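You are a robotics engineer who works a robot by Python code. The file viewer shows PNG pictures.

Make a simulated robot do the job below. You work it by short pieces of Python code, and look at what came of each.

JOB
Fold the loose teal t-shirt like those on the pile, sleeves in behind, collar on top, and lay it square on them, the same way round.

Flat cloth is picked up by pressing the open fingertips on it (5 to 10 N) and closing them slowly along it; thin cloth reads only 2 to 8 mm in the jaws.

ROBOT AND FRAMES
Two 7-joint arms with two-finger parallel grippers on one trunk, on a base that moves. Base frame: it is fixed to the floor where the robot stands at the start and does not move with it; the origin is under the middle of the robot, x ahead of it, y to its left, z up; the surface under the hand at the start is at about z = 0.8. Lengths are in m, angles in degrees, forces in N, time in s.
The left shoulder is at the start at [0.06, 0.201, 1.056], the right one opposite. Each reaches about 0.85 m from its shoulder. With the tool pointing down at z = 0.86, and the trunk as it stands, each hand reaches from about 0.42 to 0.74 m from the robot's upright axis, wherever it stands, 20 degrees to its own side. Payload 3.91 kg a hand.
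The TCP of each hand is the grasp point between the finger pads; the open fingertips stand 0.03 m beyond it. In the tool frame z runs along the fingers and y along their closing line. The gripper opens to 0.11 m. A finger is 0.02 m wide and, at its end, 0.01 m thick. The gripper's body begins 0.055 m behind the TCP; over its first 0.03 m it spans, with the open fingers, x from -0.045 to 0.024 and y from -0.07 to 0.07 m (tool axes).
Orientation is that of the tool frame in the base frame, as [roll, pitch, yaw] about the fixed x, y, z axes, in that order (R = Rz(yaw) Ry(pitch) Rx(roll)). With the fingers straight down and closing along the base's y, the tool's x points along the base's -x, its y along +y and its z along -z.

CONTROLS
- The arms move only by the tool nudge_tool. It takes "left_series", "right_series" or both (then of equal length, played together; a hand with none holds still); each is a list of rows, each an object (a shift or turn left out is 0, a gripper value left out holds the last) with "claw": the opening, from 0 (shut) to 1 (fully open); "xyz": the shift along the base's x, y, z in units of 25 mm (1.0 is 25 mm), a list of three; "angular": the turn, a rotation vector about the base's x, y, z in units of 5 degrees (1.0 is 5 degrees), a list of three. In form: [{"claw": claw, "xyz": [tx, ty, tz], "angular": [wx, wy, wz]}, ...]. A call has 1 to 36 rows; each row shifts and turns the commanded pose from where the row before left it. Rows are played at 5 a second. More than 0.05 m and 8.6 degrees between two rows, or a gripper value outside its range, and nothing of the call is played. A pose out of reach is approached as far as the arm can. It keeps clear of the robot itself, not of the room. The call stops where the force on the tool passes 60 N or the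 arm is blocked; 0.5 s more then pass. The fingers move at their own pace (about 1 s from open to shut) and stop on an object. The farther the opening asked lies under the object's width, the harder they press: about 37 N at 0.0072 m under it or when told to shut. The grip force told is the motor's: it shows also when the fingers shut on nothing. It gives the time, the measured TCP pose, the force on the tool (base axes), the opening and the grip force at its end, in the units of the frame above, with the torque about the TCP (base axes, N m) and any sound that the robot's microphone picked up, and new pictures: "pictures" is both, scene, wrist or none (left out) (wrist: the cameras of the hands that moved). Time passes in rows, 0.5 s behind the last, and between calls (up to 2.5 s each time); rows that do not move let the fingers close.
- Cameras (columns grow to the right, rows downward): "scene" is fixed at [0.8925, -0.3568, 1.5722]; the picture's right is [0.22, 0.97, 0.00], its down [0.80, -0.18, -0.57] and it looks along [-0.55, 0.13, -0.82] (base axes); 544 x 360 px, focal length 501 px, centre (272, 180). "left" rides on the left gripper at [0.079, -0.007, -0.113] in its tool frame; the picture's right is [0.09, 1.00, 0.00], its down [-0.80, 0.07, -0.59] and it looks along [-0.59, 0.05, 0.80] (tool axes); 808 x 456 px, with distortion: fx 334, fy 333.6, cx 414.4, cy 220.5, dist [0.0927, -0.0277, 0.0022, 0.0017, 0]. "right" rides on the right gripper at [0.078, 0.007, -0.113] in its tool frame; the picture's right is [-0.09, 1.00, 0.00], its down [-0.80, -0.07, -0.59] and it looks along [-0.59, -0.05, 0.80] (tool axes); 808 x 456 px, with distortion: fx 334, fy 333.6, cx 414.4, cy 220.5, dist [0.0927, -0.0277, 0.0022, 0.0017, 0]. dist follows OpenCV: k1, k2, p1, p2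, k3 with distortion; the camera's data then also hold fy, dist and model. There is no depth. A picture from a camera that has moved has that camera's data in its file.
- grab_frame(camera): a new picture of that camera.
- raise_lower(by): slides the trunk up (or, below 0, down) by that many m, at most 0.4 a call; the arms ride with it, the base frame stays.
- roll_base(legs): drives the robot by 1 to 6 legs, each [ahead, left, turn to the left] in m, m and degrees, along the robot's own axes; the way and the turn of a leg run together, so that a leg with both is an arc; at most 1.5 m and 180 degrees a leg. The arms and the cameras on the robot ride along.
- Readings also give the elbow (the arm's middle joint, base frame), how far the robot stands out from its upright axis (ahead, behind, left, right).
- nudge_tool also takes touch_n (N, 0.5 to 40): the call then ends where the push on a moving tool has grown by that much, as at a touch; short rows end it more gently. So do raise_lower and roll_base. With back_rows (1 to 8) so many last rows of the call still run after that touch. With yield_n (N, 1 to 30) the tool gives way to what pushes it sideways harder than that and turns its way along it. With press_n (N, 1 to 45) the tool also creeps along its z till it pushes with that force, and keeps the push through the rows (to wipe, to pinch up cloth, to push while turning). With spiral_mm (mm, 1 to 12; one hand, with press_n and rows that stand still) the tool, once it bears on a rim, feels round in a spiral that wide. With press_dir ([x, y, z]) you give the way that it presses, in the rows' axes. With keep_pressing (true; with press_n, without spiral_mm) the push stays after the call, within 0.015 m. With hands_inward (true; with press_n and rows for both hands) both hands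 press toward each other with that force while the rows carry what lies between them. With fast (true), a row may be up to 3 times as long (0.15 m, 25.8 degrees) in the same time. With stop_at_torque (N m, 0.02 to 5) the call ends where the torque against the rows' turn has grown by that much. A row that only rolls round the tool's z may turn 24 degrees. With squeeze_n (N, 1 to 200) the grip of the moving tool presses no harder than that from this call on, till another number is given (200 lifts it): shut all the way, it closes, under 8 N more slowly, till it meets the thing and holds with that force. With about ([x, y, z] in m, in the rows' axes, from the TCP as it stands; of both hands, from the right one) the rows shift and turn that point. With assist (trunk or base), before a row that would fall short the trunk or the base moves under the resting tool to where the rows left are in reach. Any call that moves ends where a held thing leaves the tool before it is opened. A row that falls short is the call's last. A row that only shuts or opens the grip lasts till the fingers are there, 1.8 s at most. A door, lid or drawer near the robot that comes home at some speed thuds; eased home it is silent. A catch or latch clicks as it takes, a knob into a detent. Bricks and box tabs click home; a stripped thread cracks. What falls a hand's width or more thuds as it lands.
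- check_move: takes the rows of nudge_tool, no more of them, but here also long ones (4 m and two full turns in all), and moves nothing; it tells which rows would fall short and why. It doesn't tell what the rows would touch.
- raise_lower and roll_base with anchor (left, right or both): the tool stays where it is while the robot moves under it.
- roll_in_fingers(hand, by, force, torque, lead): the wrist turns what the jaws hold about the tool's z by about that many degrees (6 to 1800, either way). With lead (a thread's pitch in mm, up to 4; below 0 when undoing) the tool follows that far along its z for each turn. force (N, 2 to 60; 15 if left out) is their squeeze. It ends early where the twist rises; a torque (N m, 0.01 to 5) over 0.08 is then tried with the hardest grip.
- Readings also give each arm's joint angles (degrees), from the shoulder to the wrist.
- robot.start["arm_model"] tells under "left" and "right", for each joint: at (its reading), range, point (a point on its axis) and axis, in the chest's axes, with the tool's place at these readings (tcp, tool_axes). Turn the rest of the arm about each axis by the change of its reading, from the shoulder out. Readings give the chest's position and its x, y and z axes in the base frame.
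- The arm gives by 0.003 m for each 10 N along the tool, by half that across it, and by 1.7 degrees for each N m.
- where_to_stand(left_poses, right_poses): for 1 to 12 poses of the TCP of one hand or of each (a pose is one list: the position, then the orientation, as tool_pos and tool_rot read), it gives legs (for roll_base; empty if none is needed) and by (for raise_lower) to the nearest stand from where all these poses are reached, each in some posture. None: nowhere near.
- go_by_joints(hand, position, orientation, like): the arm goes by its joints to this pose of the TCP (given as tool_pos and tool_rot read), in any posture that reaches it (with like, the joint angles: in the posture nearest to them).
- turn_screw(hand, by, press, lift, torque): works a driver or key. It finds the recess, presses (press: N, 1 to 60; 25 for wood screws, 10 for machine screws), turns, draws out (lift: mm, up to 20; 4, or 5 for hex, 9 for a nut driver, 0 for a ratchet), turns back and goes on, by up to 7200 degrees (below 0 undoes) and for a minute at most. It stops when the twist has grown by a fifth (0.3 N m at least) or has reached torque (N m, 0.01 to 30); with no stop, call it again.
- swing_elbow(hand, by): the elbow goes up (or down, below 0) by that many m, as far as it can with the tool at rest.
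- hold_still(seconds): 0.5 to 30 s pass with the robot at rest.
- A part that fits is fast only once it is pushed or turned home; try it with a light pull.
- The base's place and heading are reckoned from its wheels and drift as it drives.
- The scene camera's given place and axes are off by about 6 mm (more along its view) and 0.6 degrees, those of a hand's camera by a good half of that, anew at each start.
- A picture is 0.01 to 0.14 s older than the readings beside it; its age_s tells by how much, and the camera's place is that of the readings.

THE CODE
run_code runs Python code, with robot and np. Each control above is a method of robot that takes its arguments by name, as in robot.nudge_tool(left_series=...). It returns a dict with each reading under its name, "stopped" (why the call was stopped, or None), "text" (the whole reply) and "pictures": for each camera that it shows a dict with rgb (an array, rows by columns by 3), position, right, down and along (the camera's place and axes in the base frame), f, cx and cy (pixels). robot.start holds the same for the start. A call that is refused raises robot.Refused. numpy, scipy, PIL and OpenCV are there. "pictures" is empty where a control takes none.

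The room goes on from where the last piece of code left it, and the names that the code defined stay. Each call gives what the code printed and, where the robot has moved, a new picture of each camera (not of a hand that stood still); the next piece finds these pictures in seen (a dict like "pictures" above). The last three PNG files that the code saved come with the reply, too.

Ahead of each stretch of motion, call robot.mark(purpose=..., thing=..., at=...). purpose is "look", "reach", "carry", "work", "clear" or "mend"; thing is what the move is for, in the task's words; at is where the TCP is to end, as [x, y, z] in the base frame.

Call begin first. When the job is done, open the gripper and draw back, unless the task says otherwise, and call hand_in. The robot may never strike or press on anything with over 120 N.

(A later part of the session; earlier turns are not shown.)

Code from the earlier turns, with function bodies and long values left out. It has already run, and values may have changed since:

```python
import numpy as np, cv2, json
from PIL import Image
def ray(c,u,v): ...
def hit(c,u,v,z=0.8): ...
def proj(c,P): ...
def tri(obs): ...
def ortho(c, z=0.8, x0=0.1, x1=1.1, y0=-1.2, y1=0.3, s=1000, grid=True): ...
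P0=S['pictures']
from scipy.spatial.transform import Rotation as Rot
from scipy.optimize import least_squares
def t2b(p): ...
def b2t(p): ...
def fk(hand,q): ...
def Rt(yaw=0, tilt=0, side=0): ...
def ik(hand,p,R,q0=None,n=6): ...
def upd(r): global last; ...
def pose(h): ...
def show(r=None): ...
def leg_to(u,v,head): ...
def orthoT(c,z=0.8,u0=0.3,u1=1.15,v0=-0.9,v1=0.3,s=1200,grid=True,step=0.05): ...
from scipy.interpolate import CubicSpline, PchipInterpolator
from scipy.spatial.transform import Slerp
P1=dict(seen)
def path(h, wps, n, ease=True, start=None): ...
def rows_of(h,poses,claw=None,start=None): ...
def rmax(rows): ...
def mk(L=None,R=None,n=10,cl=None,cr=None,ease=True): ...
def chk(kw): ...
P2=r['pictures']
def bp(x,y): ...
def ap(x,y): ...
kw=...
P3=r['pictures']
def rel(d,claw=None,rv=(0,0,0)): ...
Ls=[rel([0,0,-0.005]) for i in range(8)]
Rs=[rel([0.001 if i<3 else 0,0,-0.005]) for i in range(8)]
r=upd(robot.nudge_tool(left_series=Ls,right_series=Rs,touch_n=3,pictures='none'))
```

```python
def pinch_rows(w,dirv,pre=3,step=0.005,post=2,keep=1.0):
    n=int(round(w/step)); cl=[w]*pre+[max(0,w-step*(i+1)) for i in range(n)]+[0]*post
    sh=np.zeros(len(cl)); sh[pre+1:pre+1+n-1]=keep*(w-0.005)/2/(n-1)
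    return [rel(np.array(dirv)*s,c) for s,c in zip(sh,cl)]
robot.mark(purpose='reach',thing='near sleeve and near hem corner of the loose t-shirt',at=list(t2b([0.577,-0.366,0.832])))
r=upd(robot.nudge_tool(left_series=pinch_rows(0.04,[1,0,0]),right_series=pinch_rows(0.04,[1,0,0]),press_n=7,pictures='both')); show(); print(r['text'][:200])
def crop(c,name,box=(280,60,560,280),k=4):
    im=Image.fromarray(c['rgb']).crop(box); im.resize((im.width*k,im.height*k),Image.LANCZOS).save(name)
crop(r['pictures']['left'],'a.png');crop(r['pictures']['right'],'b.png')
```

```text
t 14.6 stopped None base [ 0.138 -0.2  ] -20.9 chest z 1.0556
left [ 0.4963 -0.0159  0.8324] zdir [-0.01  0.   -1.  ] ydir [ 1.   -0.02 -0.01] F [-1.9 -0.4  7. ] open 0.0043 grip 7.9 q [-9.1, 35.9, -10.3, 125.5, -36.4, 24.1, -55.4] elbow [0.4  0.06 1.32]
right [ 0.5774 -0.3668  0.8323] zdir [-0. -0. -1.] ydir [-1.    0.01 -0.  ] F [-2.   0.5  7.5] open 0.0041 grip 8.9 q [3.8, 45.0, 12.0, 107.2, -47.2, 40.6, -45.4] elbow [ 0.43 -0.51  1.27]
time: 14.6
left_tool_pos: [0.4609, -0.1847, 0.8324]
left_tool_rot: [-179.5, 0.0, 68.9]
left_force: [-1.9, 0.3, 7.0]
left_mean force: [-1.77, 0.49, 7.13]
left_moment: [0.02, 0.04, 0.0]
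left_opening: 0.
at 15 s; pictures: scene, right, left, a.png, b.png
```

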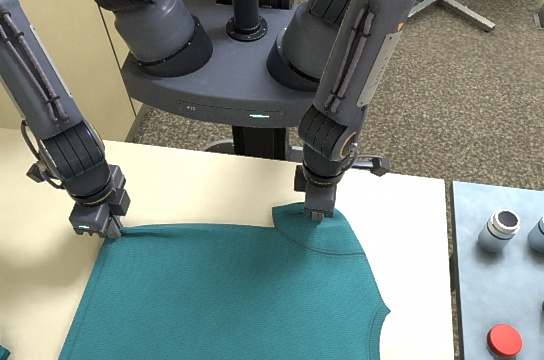

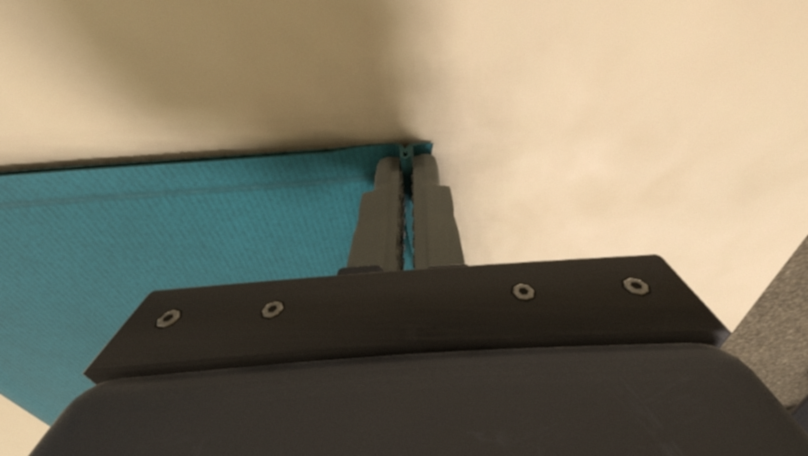

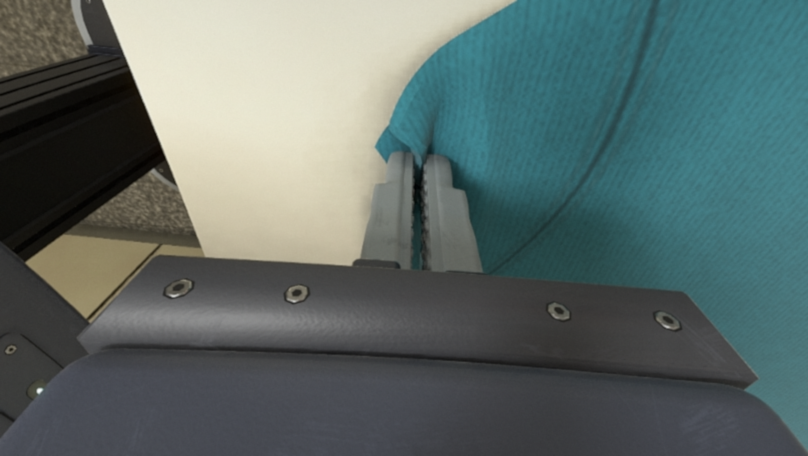

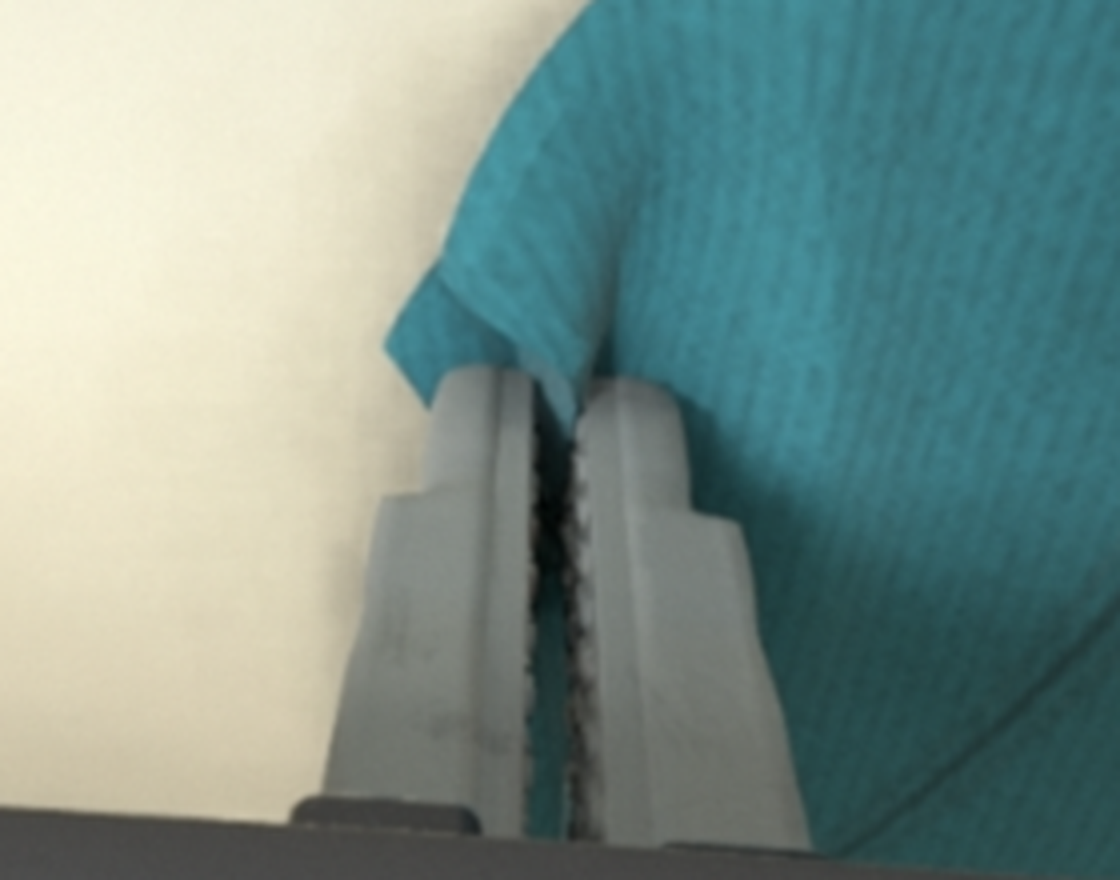

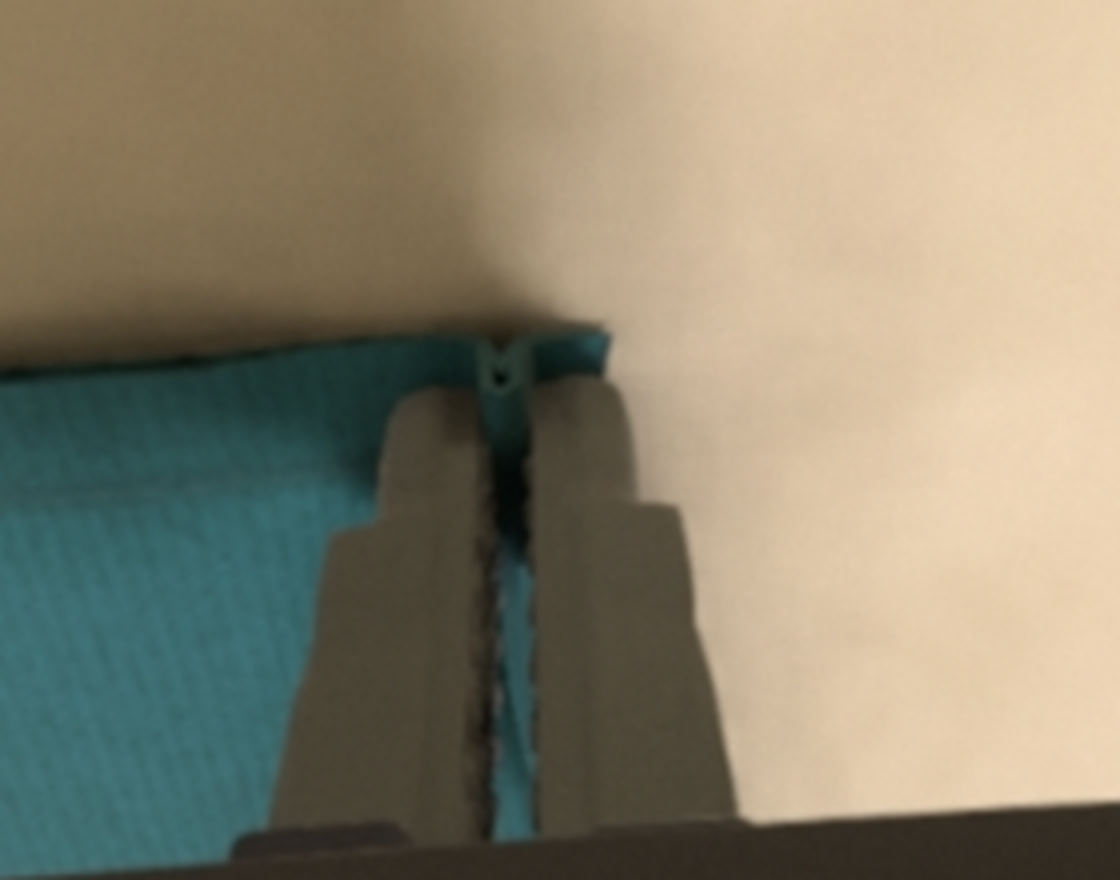

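```python
P4=dict(seen)
sc0=P0['scene']
pts=[((116,210.5),(0.531,-0.384,0.803)),((270.3,210.5),(0.500,-0.099,0.803)),((275.5,230),(0.536,-0.084,0.803)),((391.5,315),(0.669,0.125,0.803)),((366,256.5),(0.571,0.083,0.803)),((326.5,190),(0.440,-0.001,0.803)),((59,359),(0.79,-0.3885,0.803))]
def corr(c,x):
    R=Rot.from_rotvec(x[3:]).as_matrix(); d=dict(c); d['position']=c['position']+x[:3]
    for k in ('right','down','along'): d[k]=R@c[k]
    return d
def f(x):
    c=corr(sc0,x); e=[np.array(proj(c,t2b(P)))-p for p,P in pts]
    return np.r_[np.ravel(e),x[:3]/0.008,x[3:]/0.012]
XS=least_squares(f,np.zeros(6)).x; print(XS,f(XS).round(1))
def SC(c): return corr(c,XS)
a=orthoT(SC(P2['scene']),z=0.803,u0=0.4,u1=0.86,v0=-0.46,v1=0.18,s=2000,step=0.02);a.save('a.png')
b=orthoT(SC(P4['scene']),z=0.803,u0=0.4,u1=0.86,v0=-0.46,v1=0.18,s=2000,step=0.02);b.save('b.png')
```

```text
[ 0.0019596   0.00107438  0.01953935 -0.01304966  0.00038348 -0.00688739] [-3.5  1.4 -1.6  1.6 -0.9  0.2  3.1  0.5  2.8  0.9 -2.2 -0.4  1.4 -4.
  0.2  0.1  2.4 -1.1  0.  -0.6]
at 15 s; pictures: a.png, b.png
```

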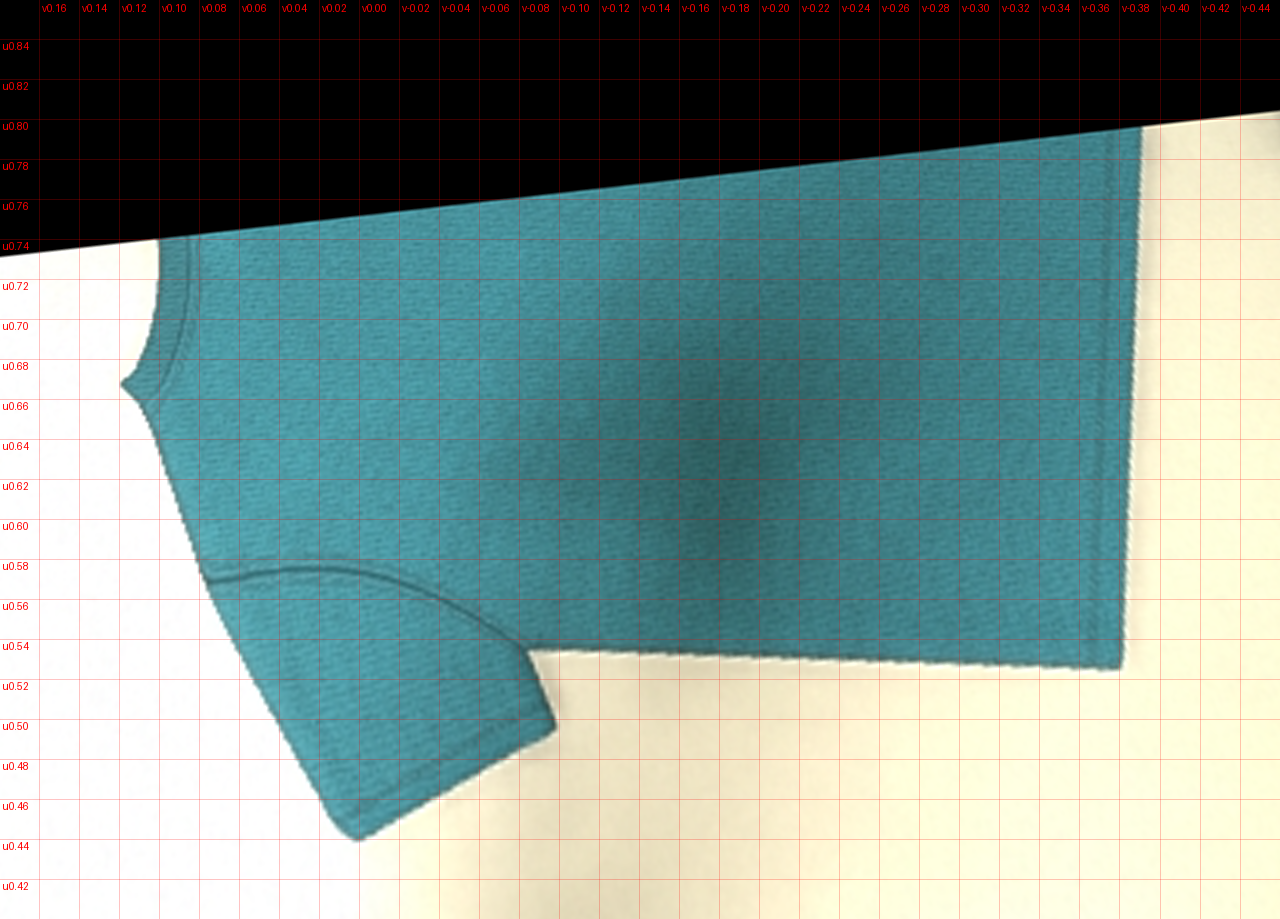

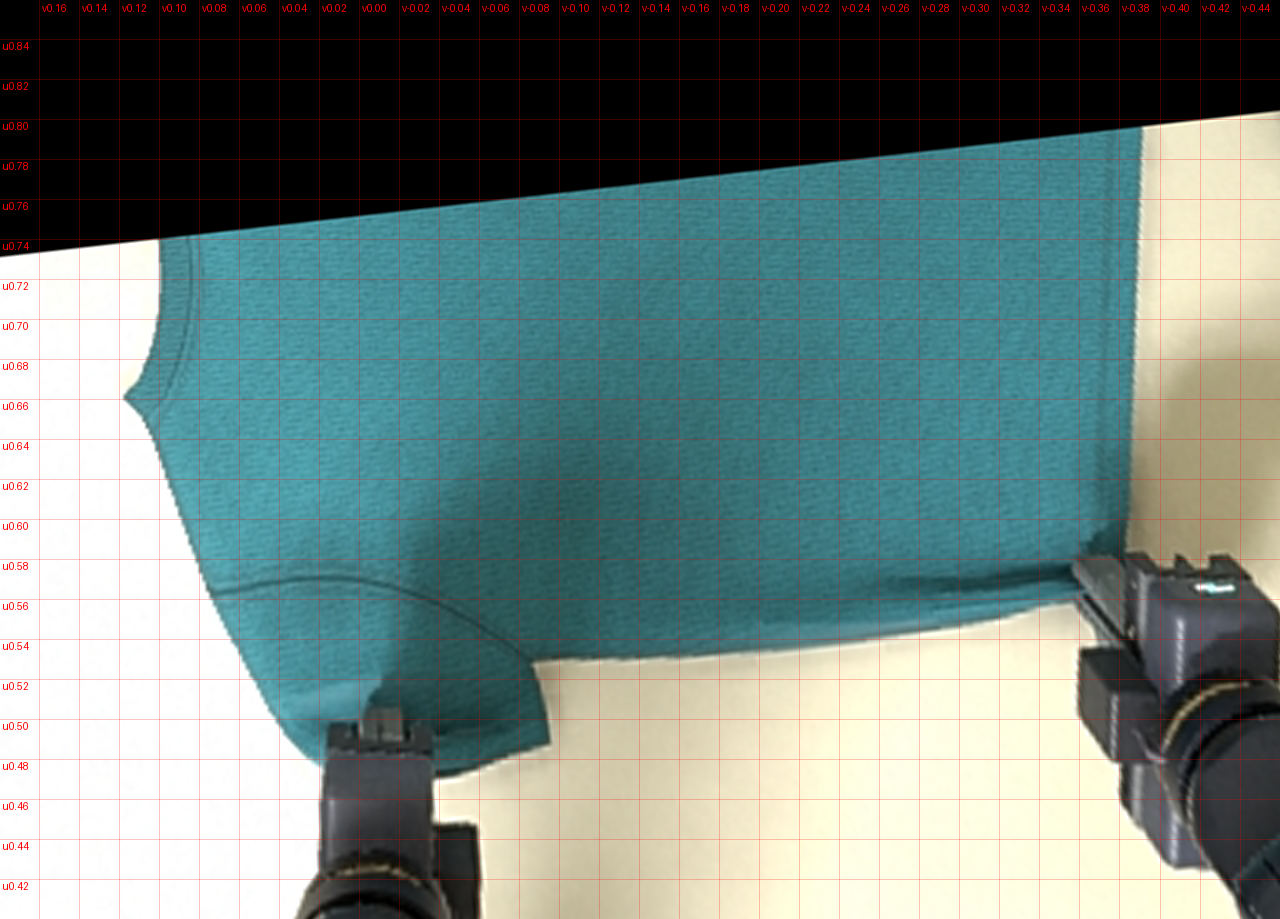

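```python
def tip(h):
    p,R=pose(h); return p+0.03*R[:,2]
def ease(n,k=2.5):
    w=np.minimum(1,np.minimum(np.arange(n)+0.7,n-np.arange(n)-0.3)/k); return np.cumsum(w)/w.sum()
def arc(h,end,H,Rend,n):
    p0=tip(h); Rs=pose(h)[1]; sl=Slerp([0,1],Rot.from_matrix(np.array([Rs,Rend]))); end=np.array(end,float); out=[]
    for t in np.clip(ease(n),0,1):
        ph=np.pi*t; a=0.75*(1-np.cos(ph))/2+0.25*t
        p=p0+(end-p0)*a+np.array([0,0,H*np.sin(ph)]); R=sl(t).as_matrix()
        out.append((p-0.03*R[:,2],R))
    return out
n=18
aL=arc('left',[0.737,-0.021,0.817],0.085,Rt(-91,-28),n); aR=arc('right',[0.645,-0.368,0.816],0.024,Rt(89,-28),n)
kw=dict(left_series=rows_of('left',aL,0),right_series=rows_of('right',aR,0))
c=chk(kw)
if 'every row' in c['text']:
    robot.mark(purpose='work',thing='near side and sleeve of the t-shirt, folded in',at=list(t2b(aL[-1][0])))
    r=upd(robot.nudge_tool(**kw,pictures='both')); show()
    orthoT(SC(r['pictures']['scene']),z=0.805,u0=0.4,u1=0.86,v0=-0.46,v1=0.18,s=2000,step=0.02).save('a.png')
```

```text
{'left_series': (np.float64(0.023), np.float64(1.7)), 'right_series': (np.float64(0.007), np.float64(1.8))}
every row is in reach
t 18.8 stopped None base [ 0.138 -0.2  ] -20.9 chest z 1.0556
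left [ 0.7535 -0.0204  0.8418] zdir [-0.46 -0.   -0.89] ydir [ 0.89 -0.02 -0.46] F [-0.2 -0.2 -0.6] open 0.0041 grip 7.4 q [0.4, 87.3, 0.6, 11.2, -18.9, 109.2, -87.3] elbow [ 0.54 -0.    1.07]
right [ 0.659  -0.3685  0.8407] zdir [-0.47  0.   -0.88] ydir [-0.88  0.02  0.47] F [0.  0.2 0.5] open 0.0041 grip 7.2 q [4.8, 66.8, 16.9, 60.7, -30.4, 87.3, -67.9] elbow [ 0.5  -0.48  1.17]
at 19 s; pictures: scene, right, left, a.png
```

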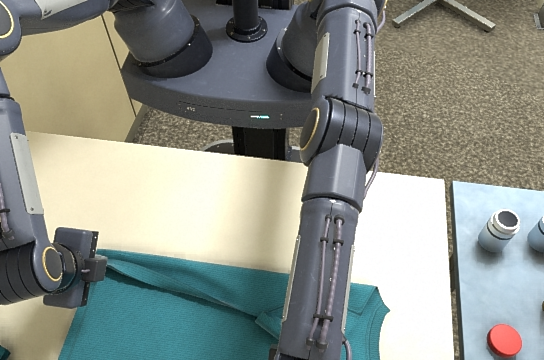

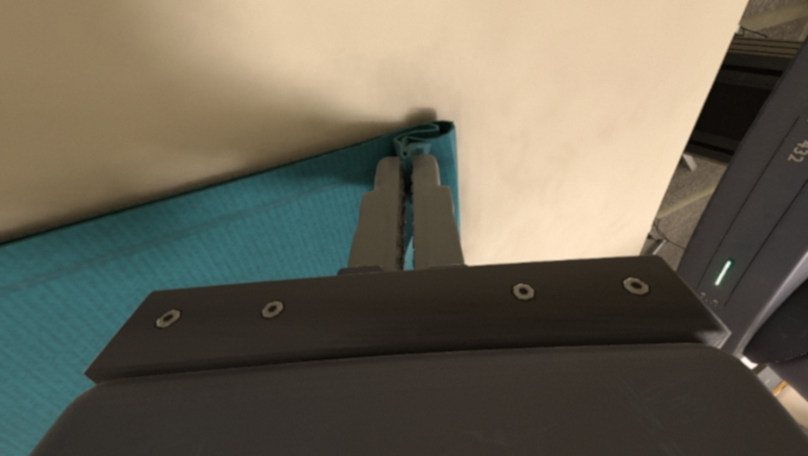

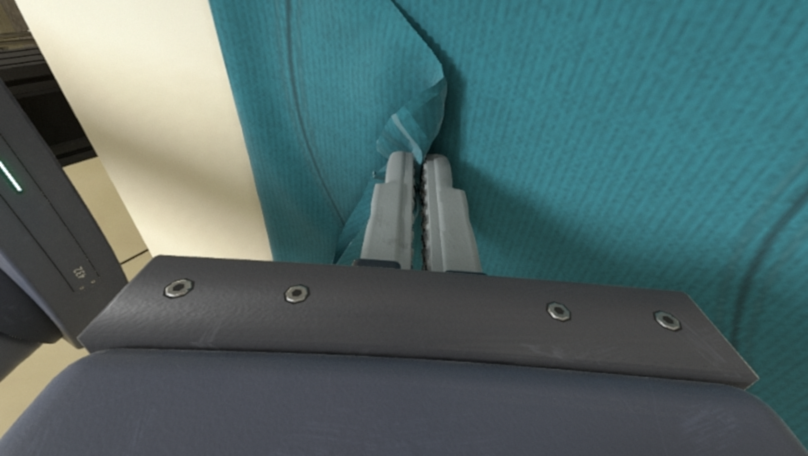

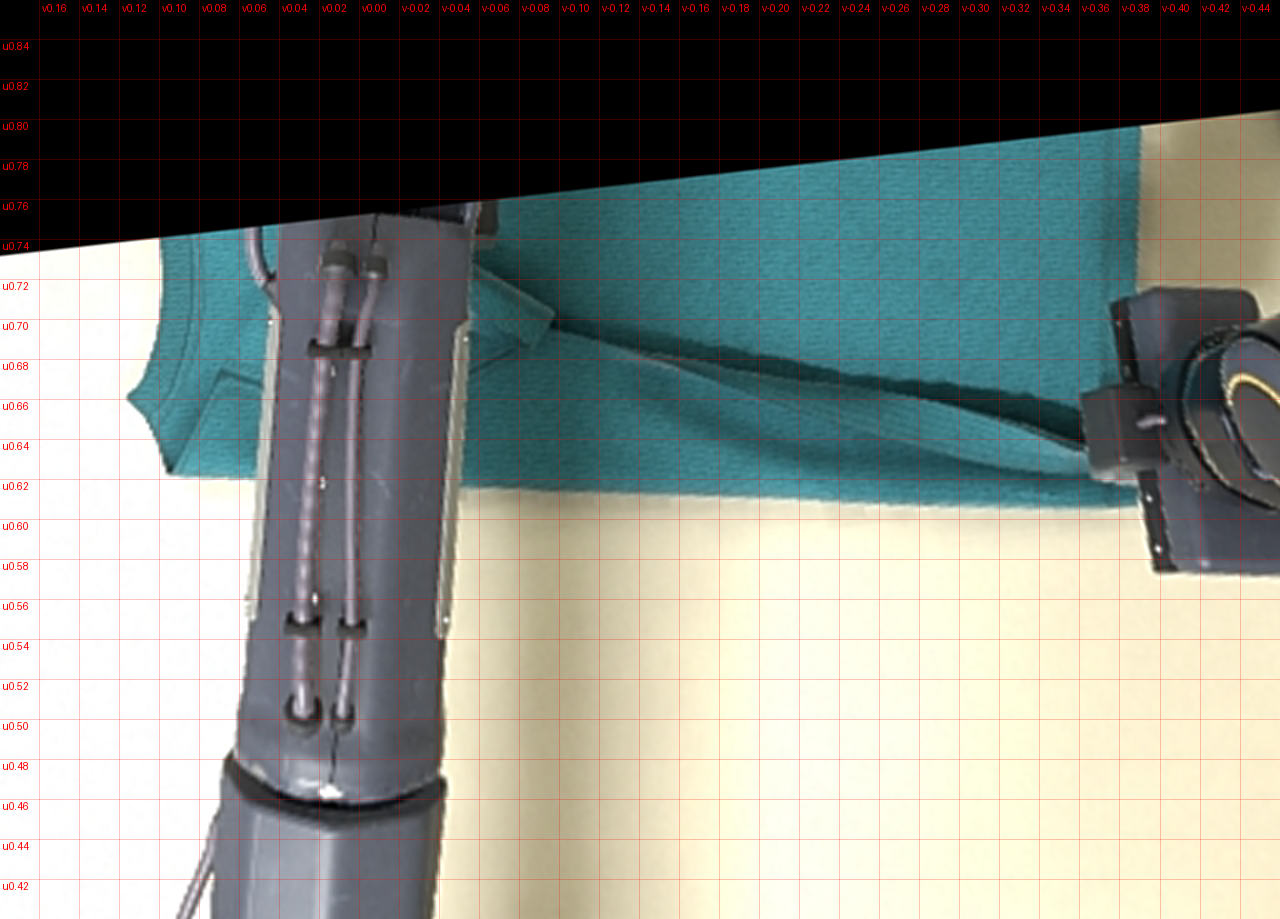

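```python
P5=dict(seen)
def bright(c,box,name,k=5,g=0.6):
    a=(255*(c['rgb']/255.)**g).astype(np.uint8); im=Image.fromarray(a).crop(box); im.resize((im.width*k,im.height*k),Image.LANCZOS).save(name)
bright(P5['right'],(620,0,808,380),'a.png',3)
bright(P5['left'],(0,0,200,380),'b.png',3)
bright(P3['left'],(0,0,300,380),'c.png',3)
print('432',[ (b2t(x[0]).round(3),np.round(x[1],4)) for x in [tri([(P5['right'],797,152),(P5['left'],79,271)]),tri([(P5['right'],797,152),(P5['left'],79,271),(SC(P5['scene']),190,108)]),tri([(P5['right'],721,273),(P5['left'],9,177)])]])
```

```text
432 [(array([ 0.304, -0.283,  0.845]), array([0.0028, 0.0028])), (array([ 0.303, -0.282,  0.845]), array([0.003 , 0.0028, 0.0014])), (array([ 0.312, -0.145,  0.847]), array([0.0033, 0.0033]))]
at 19 s; pictures: a.png, b.png, c.png
```

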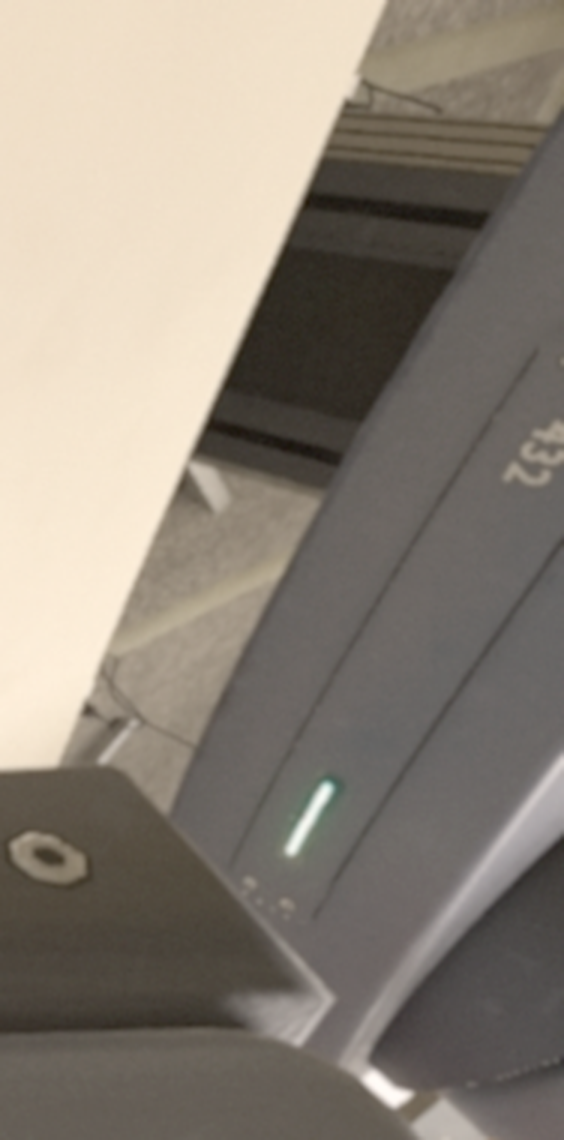

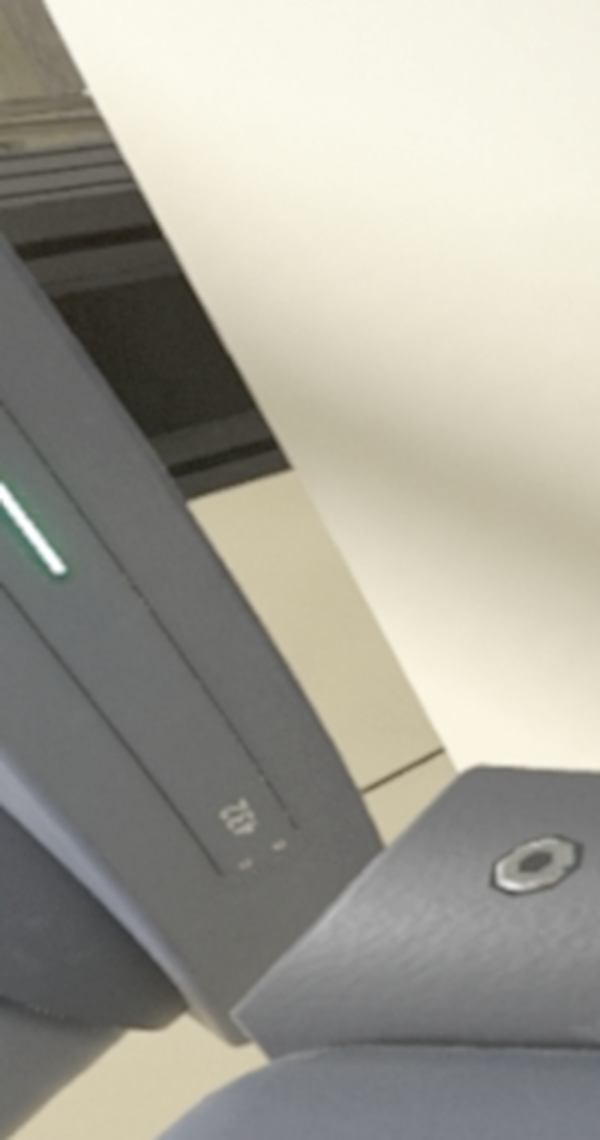

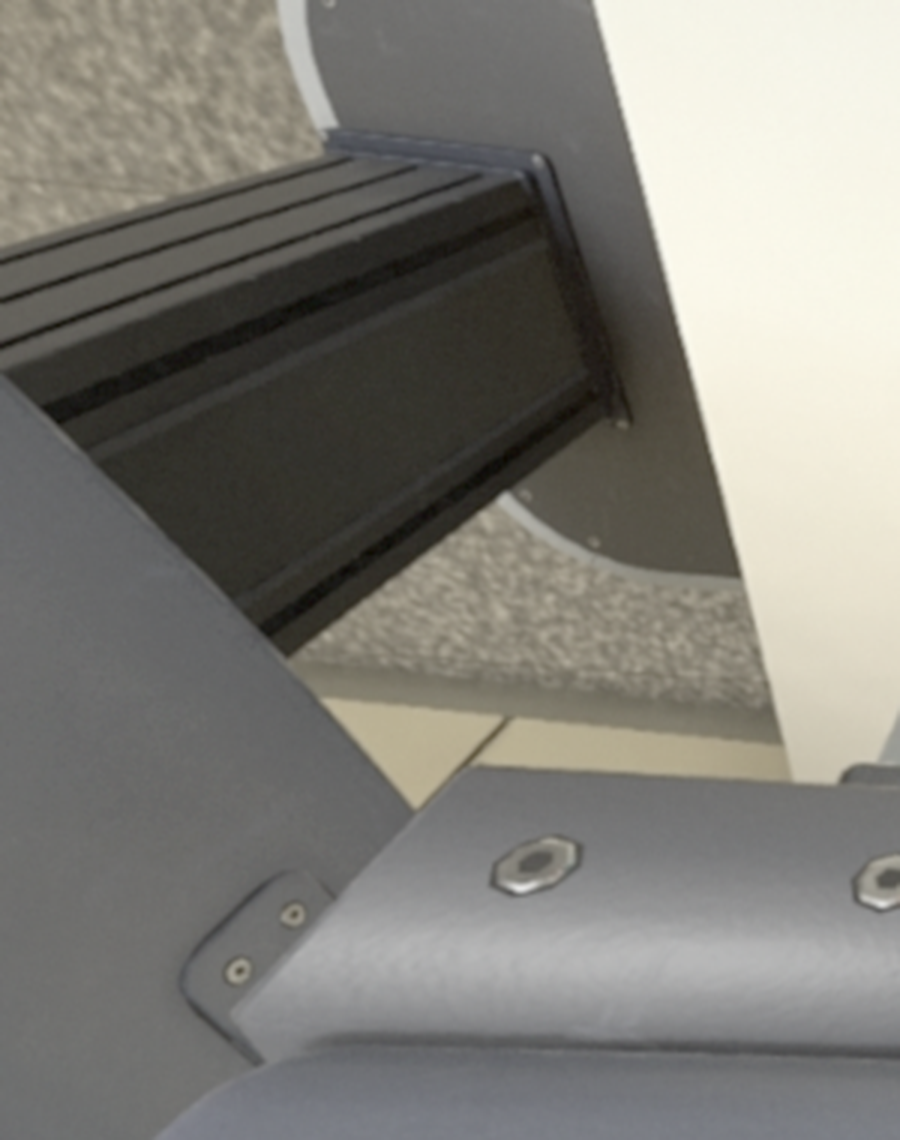

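```python
def tpath(h,wps,n,ease_=True):
    # like path, for the fingertip point
    ps=path(h,wps,n,ease_,start=(tip(h),pose(h)[1]))
    return [(p-0.03*R[:,2],R) for p,R in ps]
def release(h,sg,yaw,tilt,du,zend=0.87,w=0.04):
    p=tip(h); out=[];cl=[]
    seq=[(0.001,0.001,1.0,0.012),(0.003,0.003,0.9,0.02),(0.007,0.005,0.75,0.028),(0.013,0.006,0.6,0.035),(0.022,0.007,0.45,w),(0.033,0.008,0.3,w),(0.045,0.011,0.15,w),(0.055,0.018,0.05,w)]
    for a,b,t,c in seq:
        R=Rt(yaw,tilt*t); q=p+[sg*a*du/0.06,0,b]; out.append((q-0.03*R[:,2],R)); cl.append(c)
    for a,z in [(0.059,0.35),(0.06,0.75),(0.06,1.0)]:
        R=Rt(yaw); q=p+[sg*a*du/0.06,0,0.018+(zend-p[2]-0.018)*z]; out.append((q-0.03*R[:,2],R)); cl.append(w)
    return rows_of(h,out,cl)
kw=dict(left_series=release('left',1,-91,-28,0.06),right_series=release('right',1,89,-28,0.065))
c=chk(kw)
if 'every row' in c['text']:
    robot.mark(purpose='clear',thing='near side of the t-shirt',at=list(t2b([0.797,-0.02,0.90])))
    r=upd(robot.nudge_tool(**kw,pictures='both')); show()
    orthoT(SC(r['pictures']['scene']),z=0.805,u0=0.4,u1=0.86,v0=-0.46,v1=0.18,s=2000,step=0.02).save('a.png')
```

```text
{'left_series': (np.float64(0.015), np.float64(4.2)), 'right_series': (np.float64(0.015), np.float64(4.2))}
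every row is in reach
t 22.6 stopped None base [ 0.138 -0.2  ] -20.9 chest z 1.0556
left [ 0.7984 -0.0204  0.8999] zdir [-0.01  0.   -1.  ] ydir [ 1.   -0.02 -0.01] F [-0.1 -0.  -0.4] open 0.04 grip 0.1 q [18.3, 78.7, 73.0, 45.3, -88.3, 94.8, -65.6] elbow [0.52 0.11 1.08]
right [ 0.711  -0.3679  0.9002] zdir [-0.  0. -1.] ydir [-1.    0.02  0.  ] F [-0.1  0.1 -0.4] open 0.04 grip 0.0 q [3.2, 52.4, 17.3, 73.9, -37.9, 63.8, -61.9] elbow [ 0.46 -0.49  1.25]
at 23 s; pictures: scene, right, left, a.png
```

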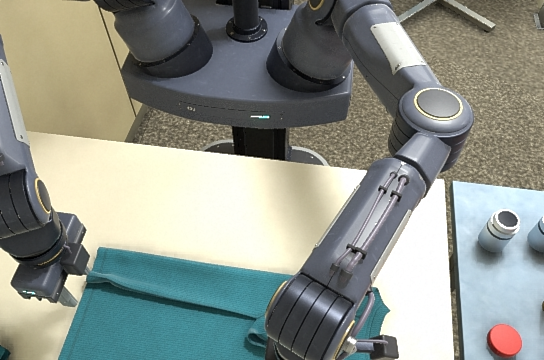

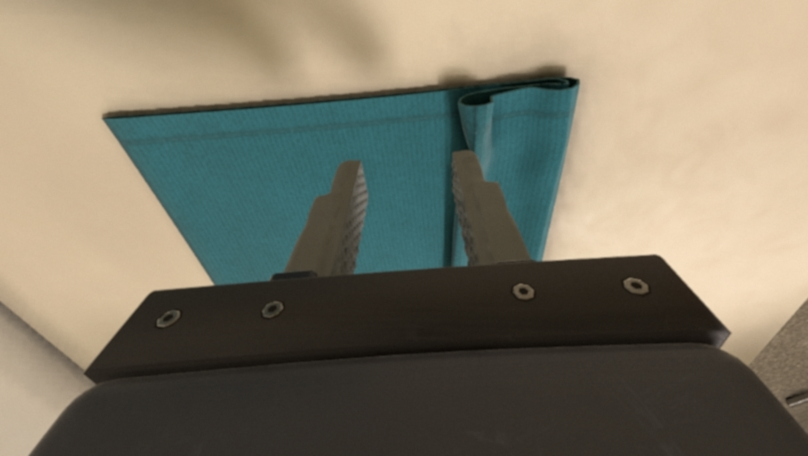

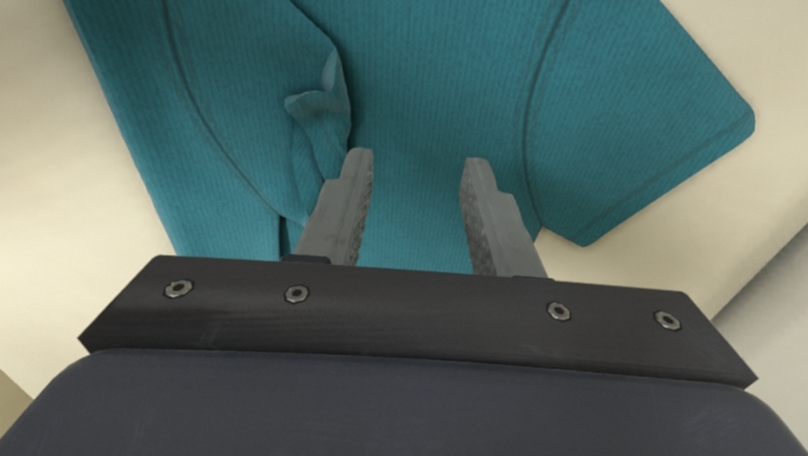

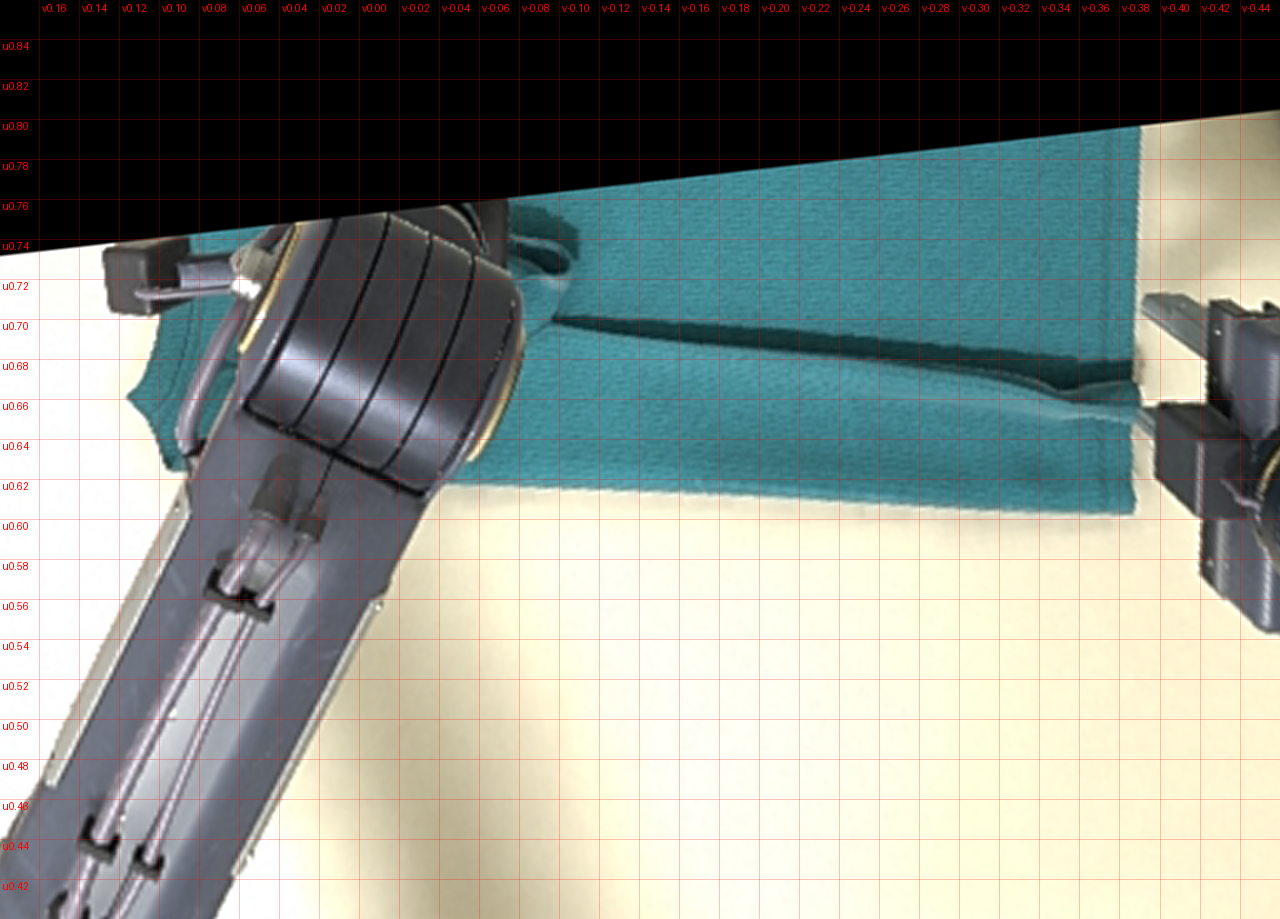

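```python
P6=dict(seen)
bright(P6['left'],(160,0,440,270),'a.png',4,0.8)
bright(P6['right'],(400,40,620,270),'b.png',4,0.8)
orthoT(P6['left'],z=0.804,u0=0.58,u1=1.04,v0=-0.16,v1=0.08,s=2500,step=0.02).save('c.png')
for n,k,p in [('hem far','right',(103,117)),('hem fold','right',(579,80)),('cuff top','left',(755,122)),('cuff bot','left',(585,247)),('armpit','left',(541,228)),('fold','left',(64,0)),('fold','left',(175,255))]:
    print(n,b2t(hit(P6[k],*p,0.804)).round(3))
```

```text
hem far [ 0.897 -0.392  0.804]
hem fold [ 0.612 -0.384  0.804]
cuff top [ 1.004 -0.005  0.804]
cuff bot [ 0.943 -0.111  0.804]
armpit [ 0.903 -0.095  0.804]
fold [0.617 0.03  0.804]
fold [ 0.611 -0.145  0.804]
at 23 s; pictures: a.png, b.png, c.png
```

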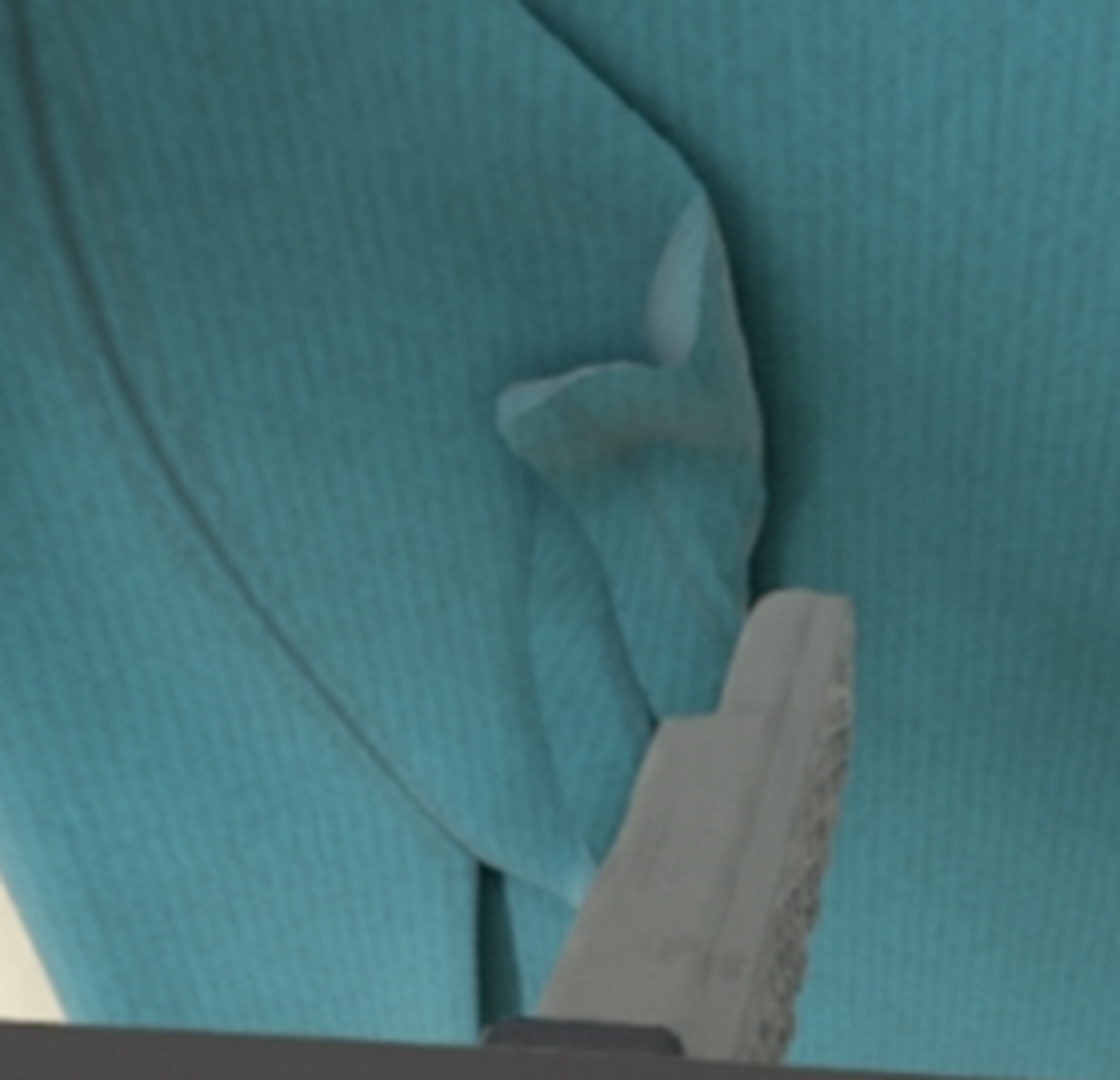

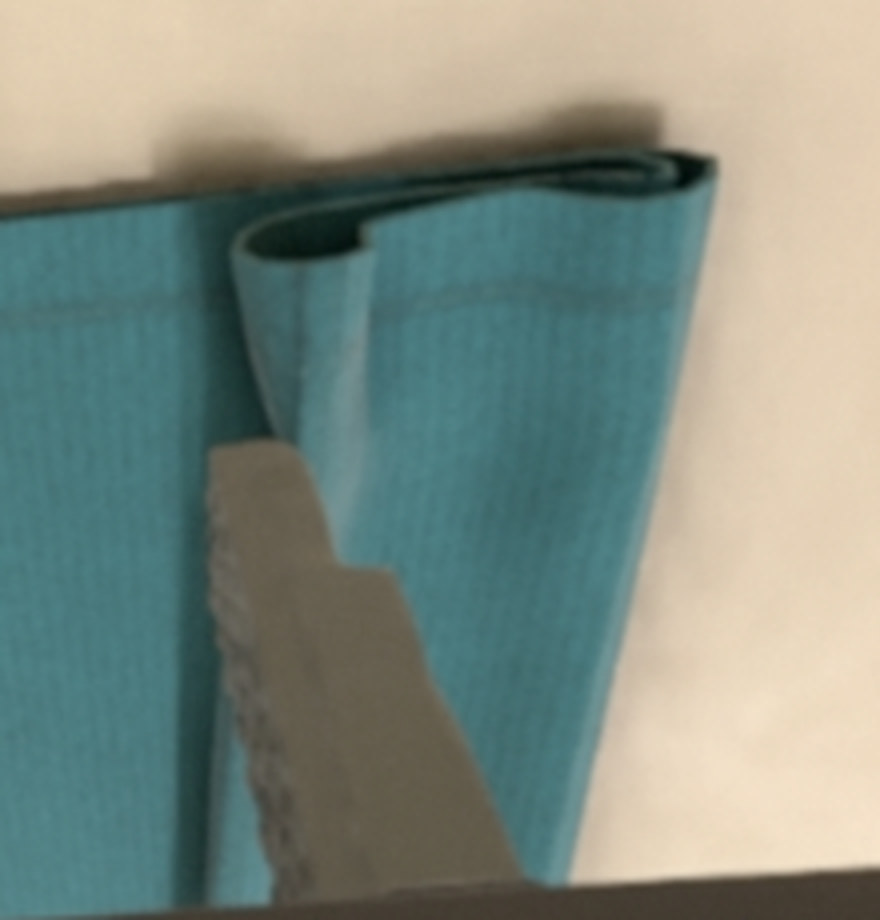

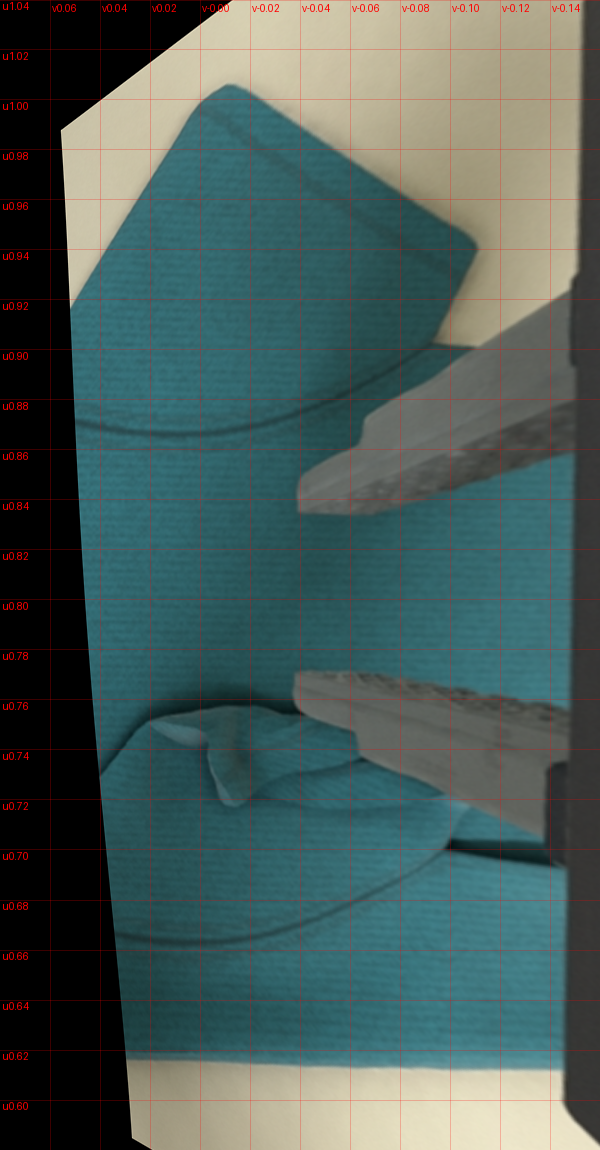

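```python
def hitv(c,x,y,v):
    d=b2t(ray(c,x,y)); p=b2t(c['position']); return p+d*(v-p[1])/d[1]
def hitu(c,x,y,u):
    d=b2t(ray(c,x,y)); p=b2t(c['position']); return p+d*(u-p[0])/d[0]
for n,p in [('loop front',(235,248)),('loop top',(300,262)),('tail',(367,228)),('flap under lip',(330,205)),('flap low',(540,187)),('fold top',(650,198)),('fold outer',(718,165)),('base',(200,200)),('base2',(640,150))]:
    print(n,hitv(P6['right'],400+p[0]/4-.375,40+p[1]/4-.375,-0.3845).round(4))
print(b2t(P6['right']['position']),b2t(P6['left']['position']))
bright(P6['scene'],(200,280,320,360),'a.png',8,0.8)
```

```text
loop front [ 0.6831 -0.3845  0.8175]
loop top [ 0.6752 -0.3845  0.8267]
tail [ 0.6642 -0.3845  0.8159]
flap under lip [ 0.6674 -0.3845  0.8032]
flap low [ 0.6381 -0.3845  0.8074]
fold top [ 0.6266 -0.3845  0.8186]
fold outer [ 0.6139 -0.3845  0.8082]
base [ 0.686  -0.3845  0.7925]
base2 [ 0.6205 -0.3845  0.7961]
[ 0.70210632 -0.4472372   1.0136    ] [0.79428755 0.05880896 1.0144    ]
at 23 s; pictures: a.png
```

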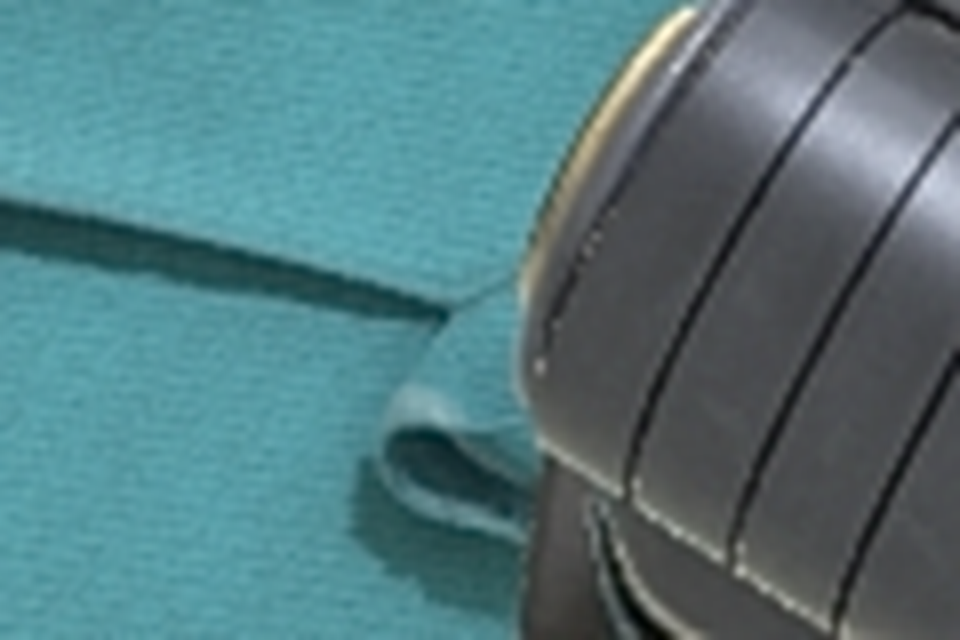

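```python
def seg(h,lst,start=None):
    # lst of (tip pos,R,n rows,claw): piecewise smooth path through tip points with given row counts
    p0,Rs=start if start is not None else (tip(h),pose(h)[1])
    ts=np.r_[0,np.cumsum([x[2] for x in lst])]
    f=PchipInterpolator(ts,np.array([p0]+[x[0] for x in lst],float)); sl=Slerp(ts,Rot.from_matrix(np.array([Rs]+[x[1] for x in lst])))
    out=[];cl=[]
    for t in range(1,ts[-1]+1):
        R=sl(t).as_matrix(); out.append((f(t)-0.03*R[:,2],R)); cl.append(lst[np.searchsorted(ts,t)-1][3])
    return out,cl
def srows(h,lst):
    o,c=seg(h,lst); return rows_of(h,o,c)
RL=Rt(-91);RR=Rt(89)
kw=dict(left_series=srows('left',[([0.715,-0.016,0.85],RL,4,0.004),([0.695,-0.016,0.8098],RL,4,0.004),([0.80,-0.02,0.8092],RL,10,0.004),([0.805,-0.02,0.86],RL,3,0.04)]),
        right_series=srows('right',[([0.652,-0.37,0.85],RR,4,0.004),([0.642,-0.37,0.812],RR,4,0.004),([0.705,-0.372,0.810],RR,10,0.004),([0.715,-0.372,0.86],RR,3,0.04)]))
c=chk(kw)
if 'every row' in c['text']:
    robot.mark(purpose='work',thing='turned-back edges of the near flap, smoothed flat',at=list(t2b([0.805,-0.02,0.89])))
    r=upd(robot.nudge_tool(**kw,touch_n=None,pictures='both') if False else robot.nudge_tool(**kw,pictures='both')); show()
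    orthoT(SC(r['pictures']['scene']),z=0.805,u0=0.4,u1=0.86,v0=-0.46,v1=0.18,s=2000,step=0.02).save('a.png')
```

```text
{'left_series': (np.float64(0.028), np.float64(0.1)), 'right_series': (np.float64(0.022), np.float64(0.1))}
every row is in reach
t 27.4 stopped None base [ 0.138 -0.2  ] -20.9 chest z 1.0555
left [ 0.8042 -0.0198  0.89  ] zdir [ 0. -0. -1.] ydir [ 1.   -0.02  0.  ] F [-0.1  0.3 -0.5] open 0.0403 grip 0.1 q [18.2, 80.0, 73.3, 43.8, -89.3, 93.7, -66.6] elbow [0.52 0.11 1.08]
right [ 0.7151 -0.3723  0.8897] zdir [-0.01  0.   -1.  ] ydir [-1.    0.01  0.01] F [-0.3  0.1 -0.5] open 0.0403 grip 0.1 q [3.9, 53.7, 17.2, 72.9, -38.2, 63.3, -63.1] elbow [ 0.46 -0.5   1.24]
at 27 s; pictures: scene, right, left, a.png
```

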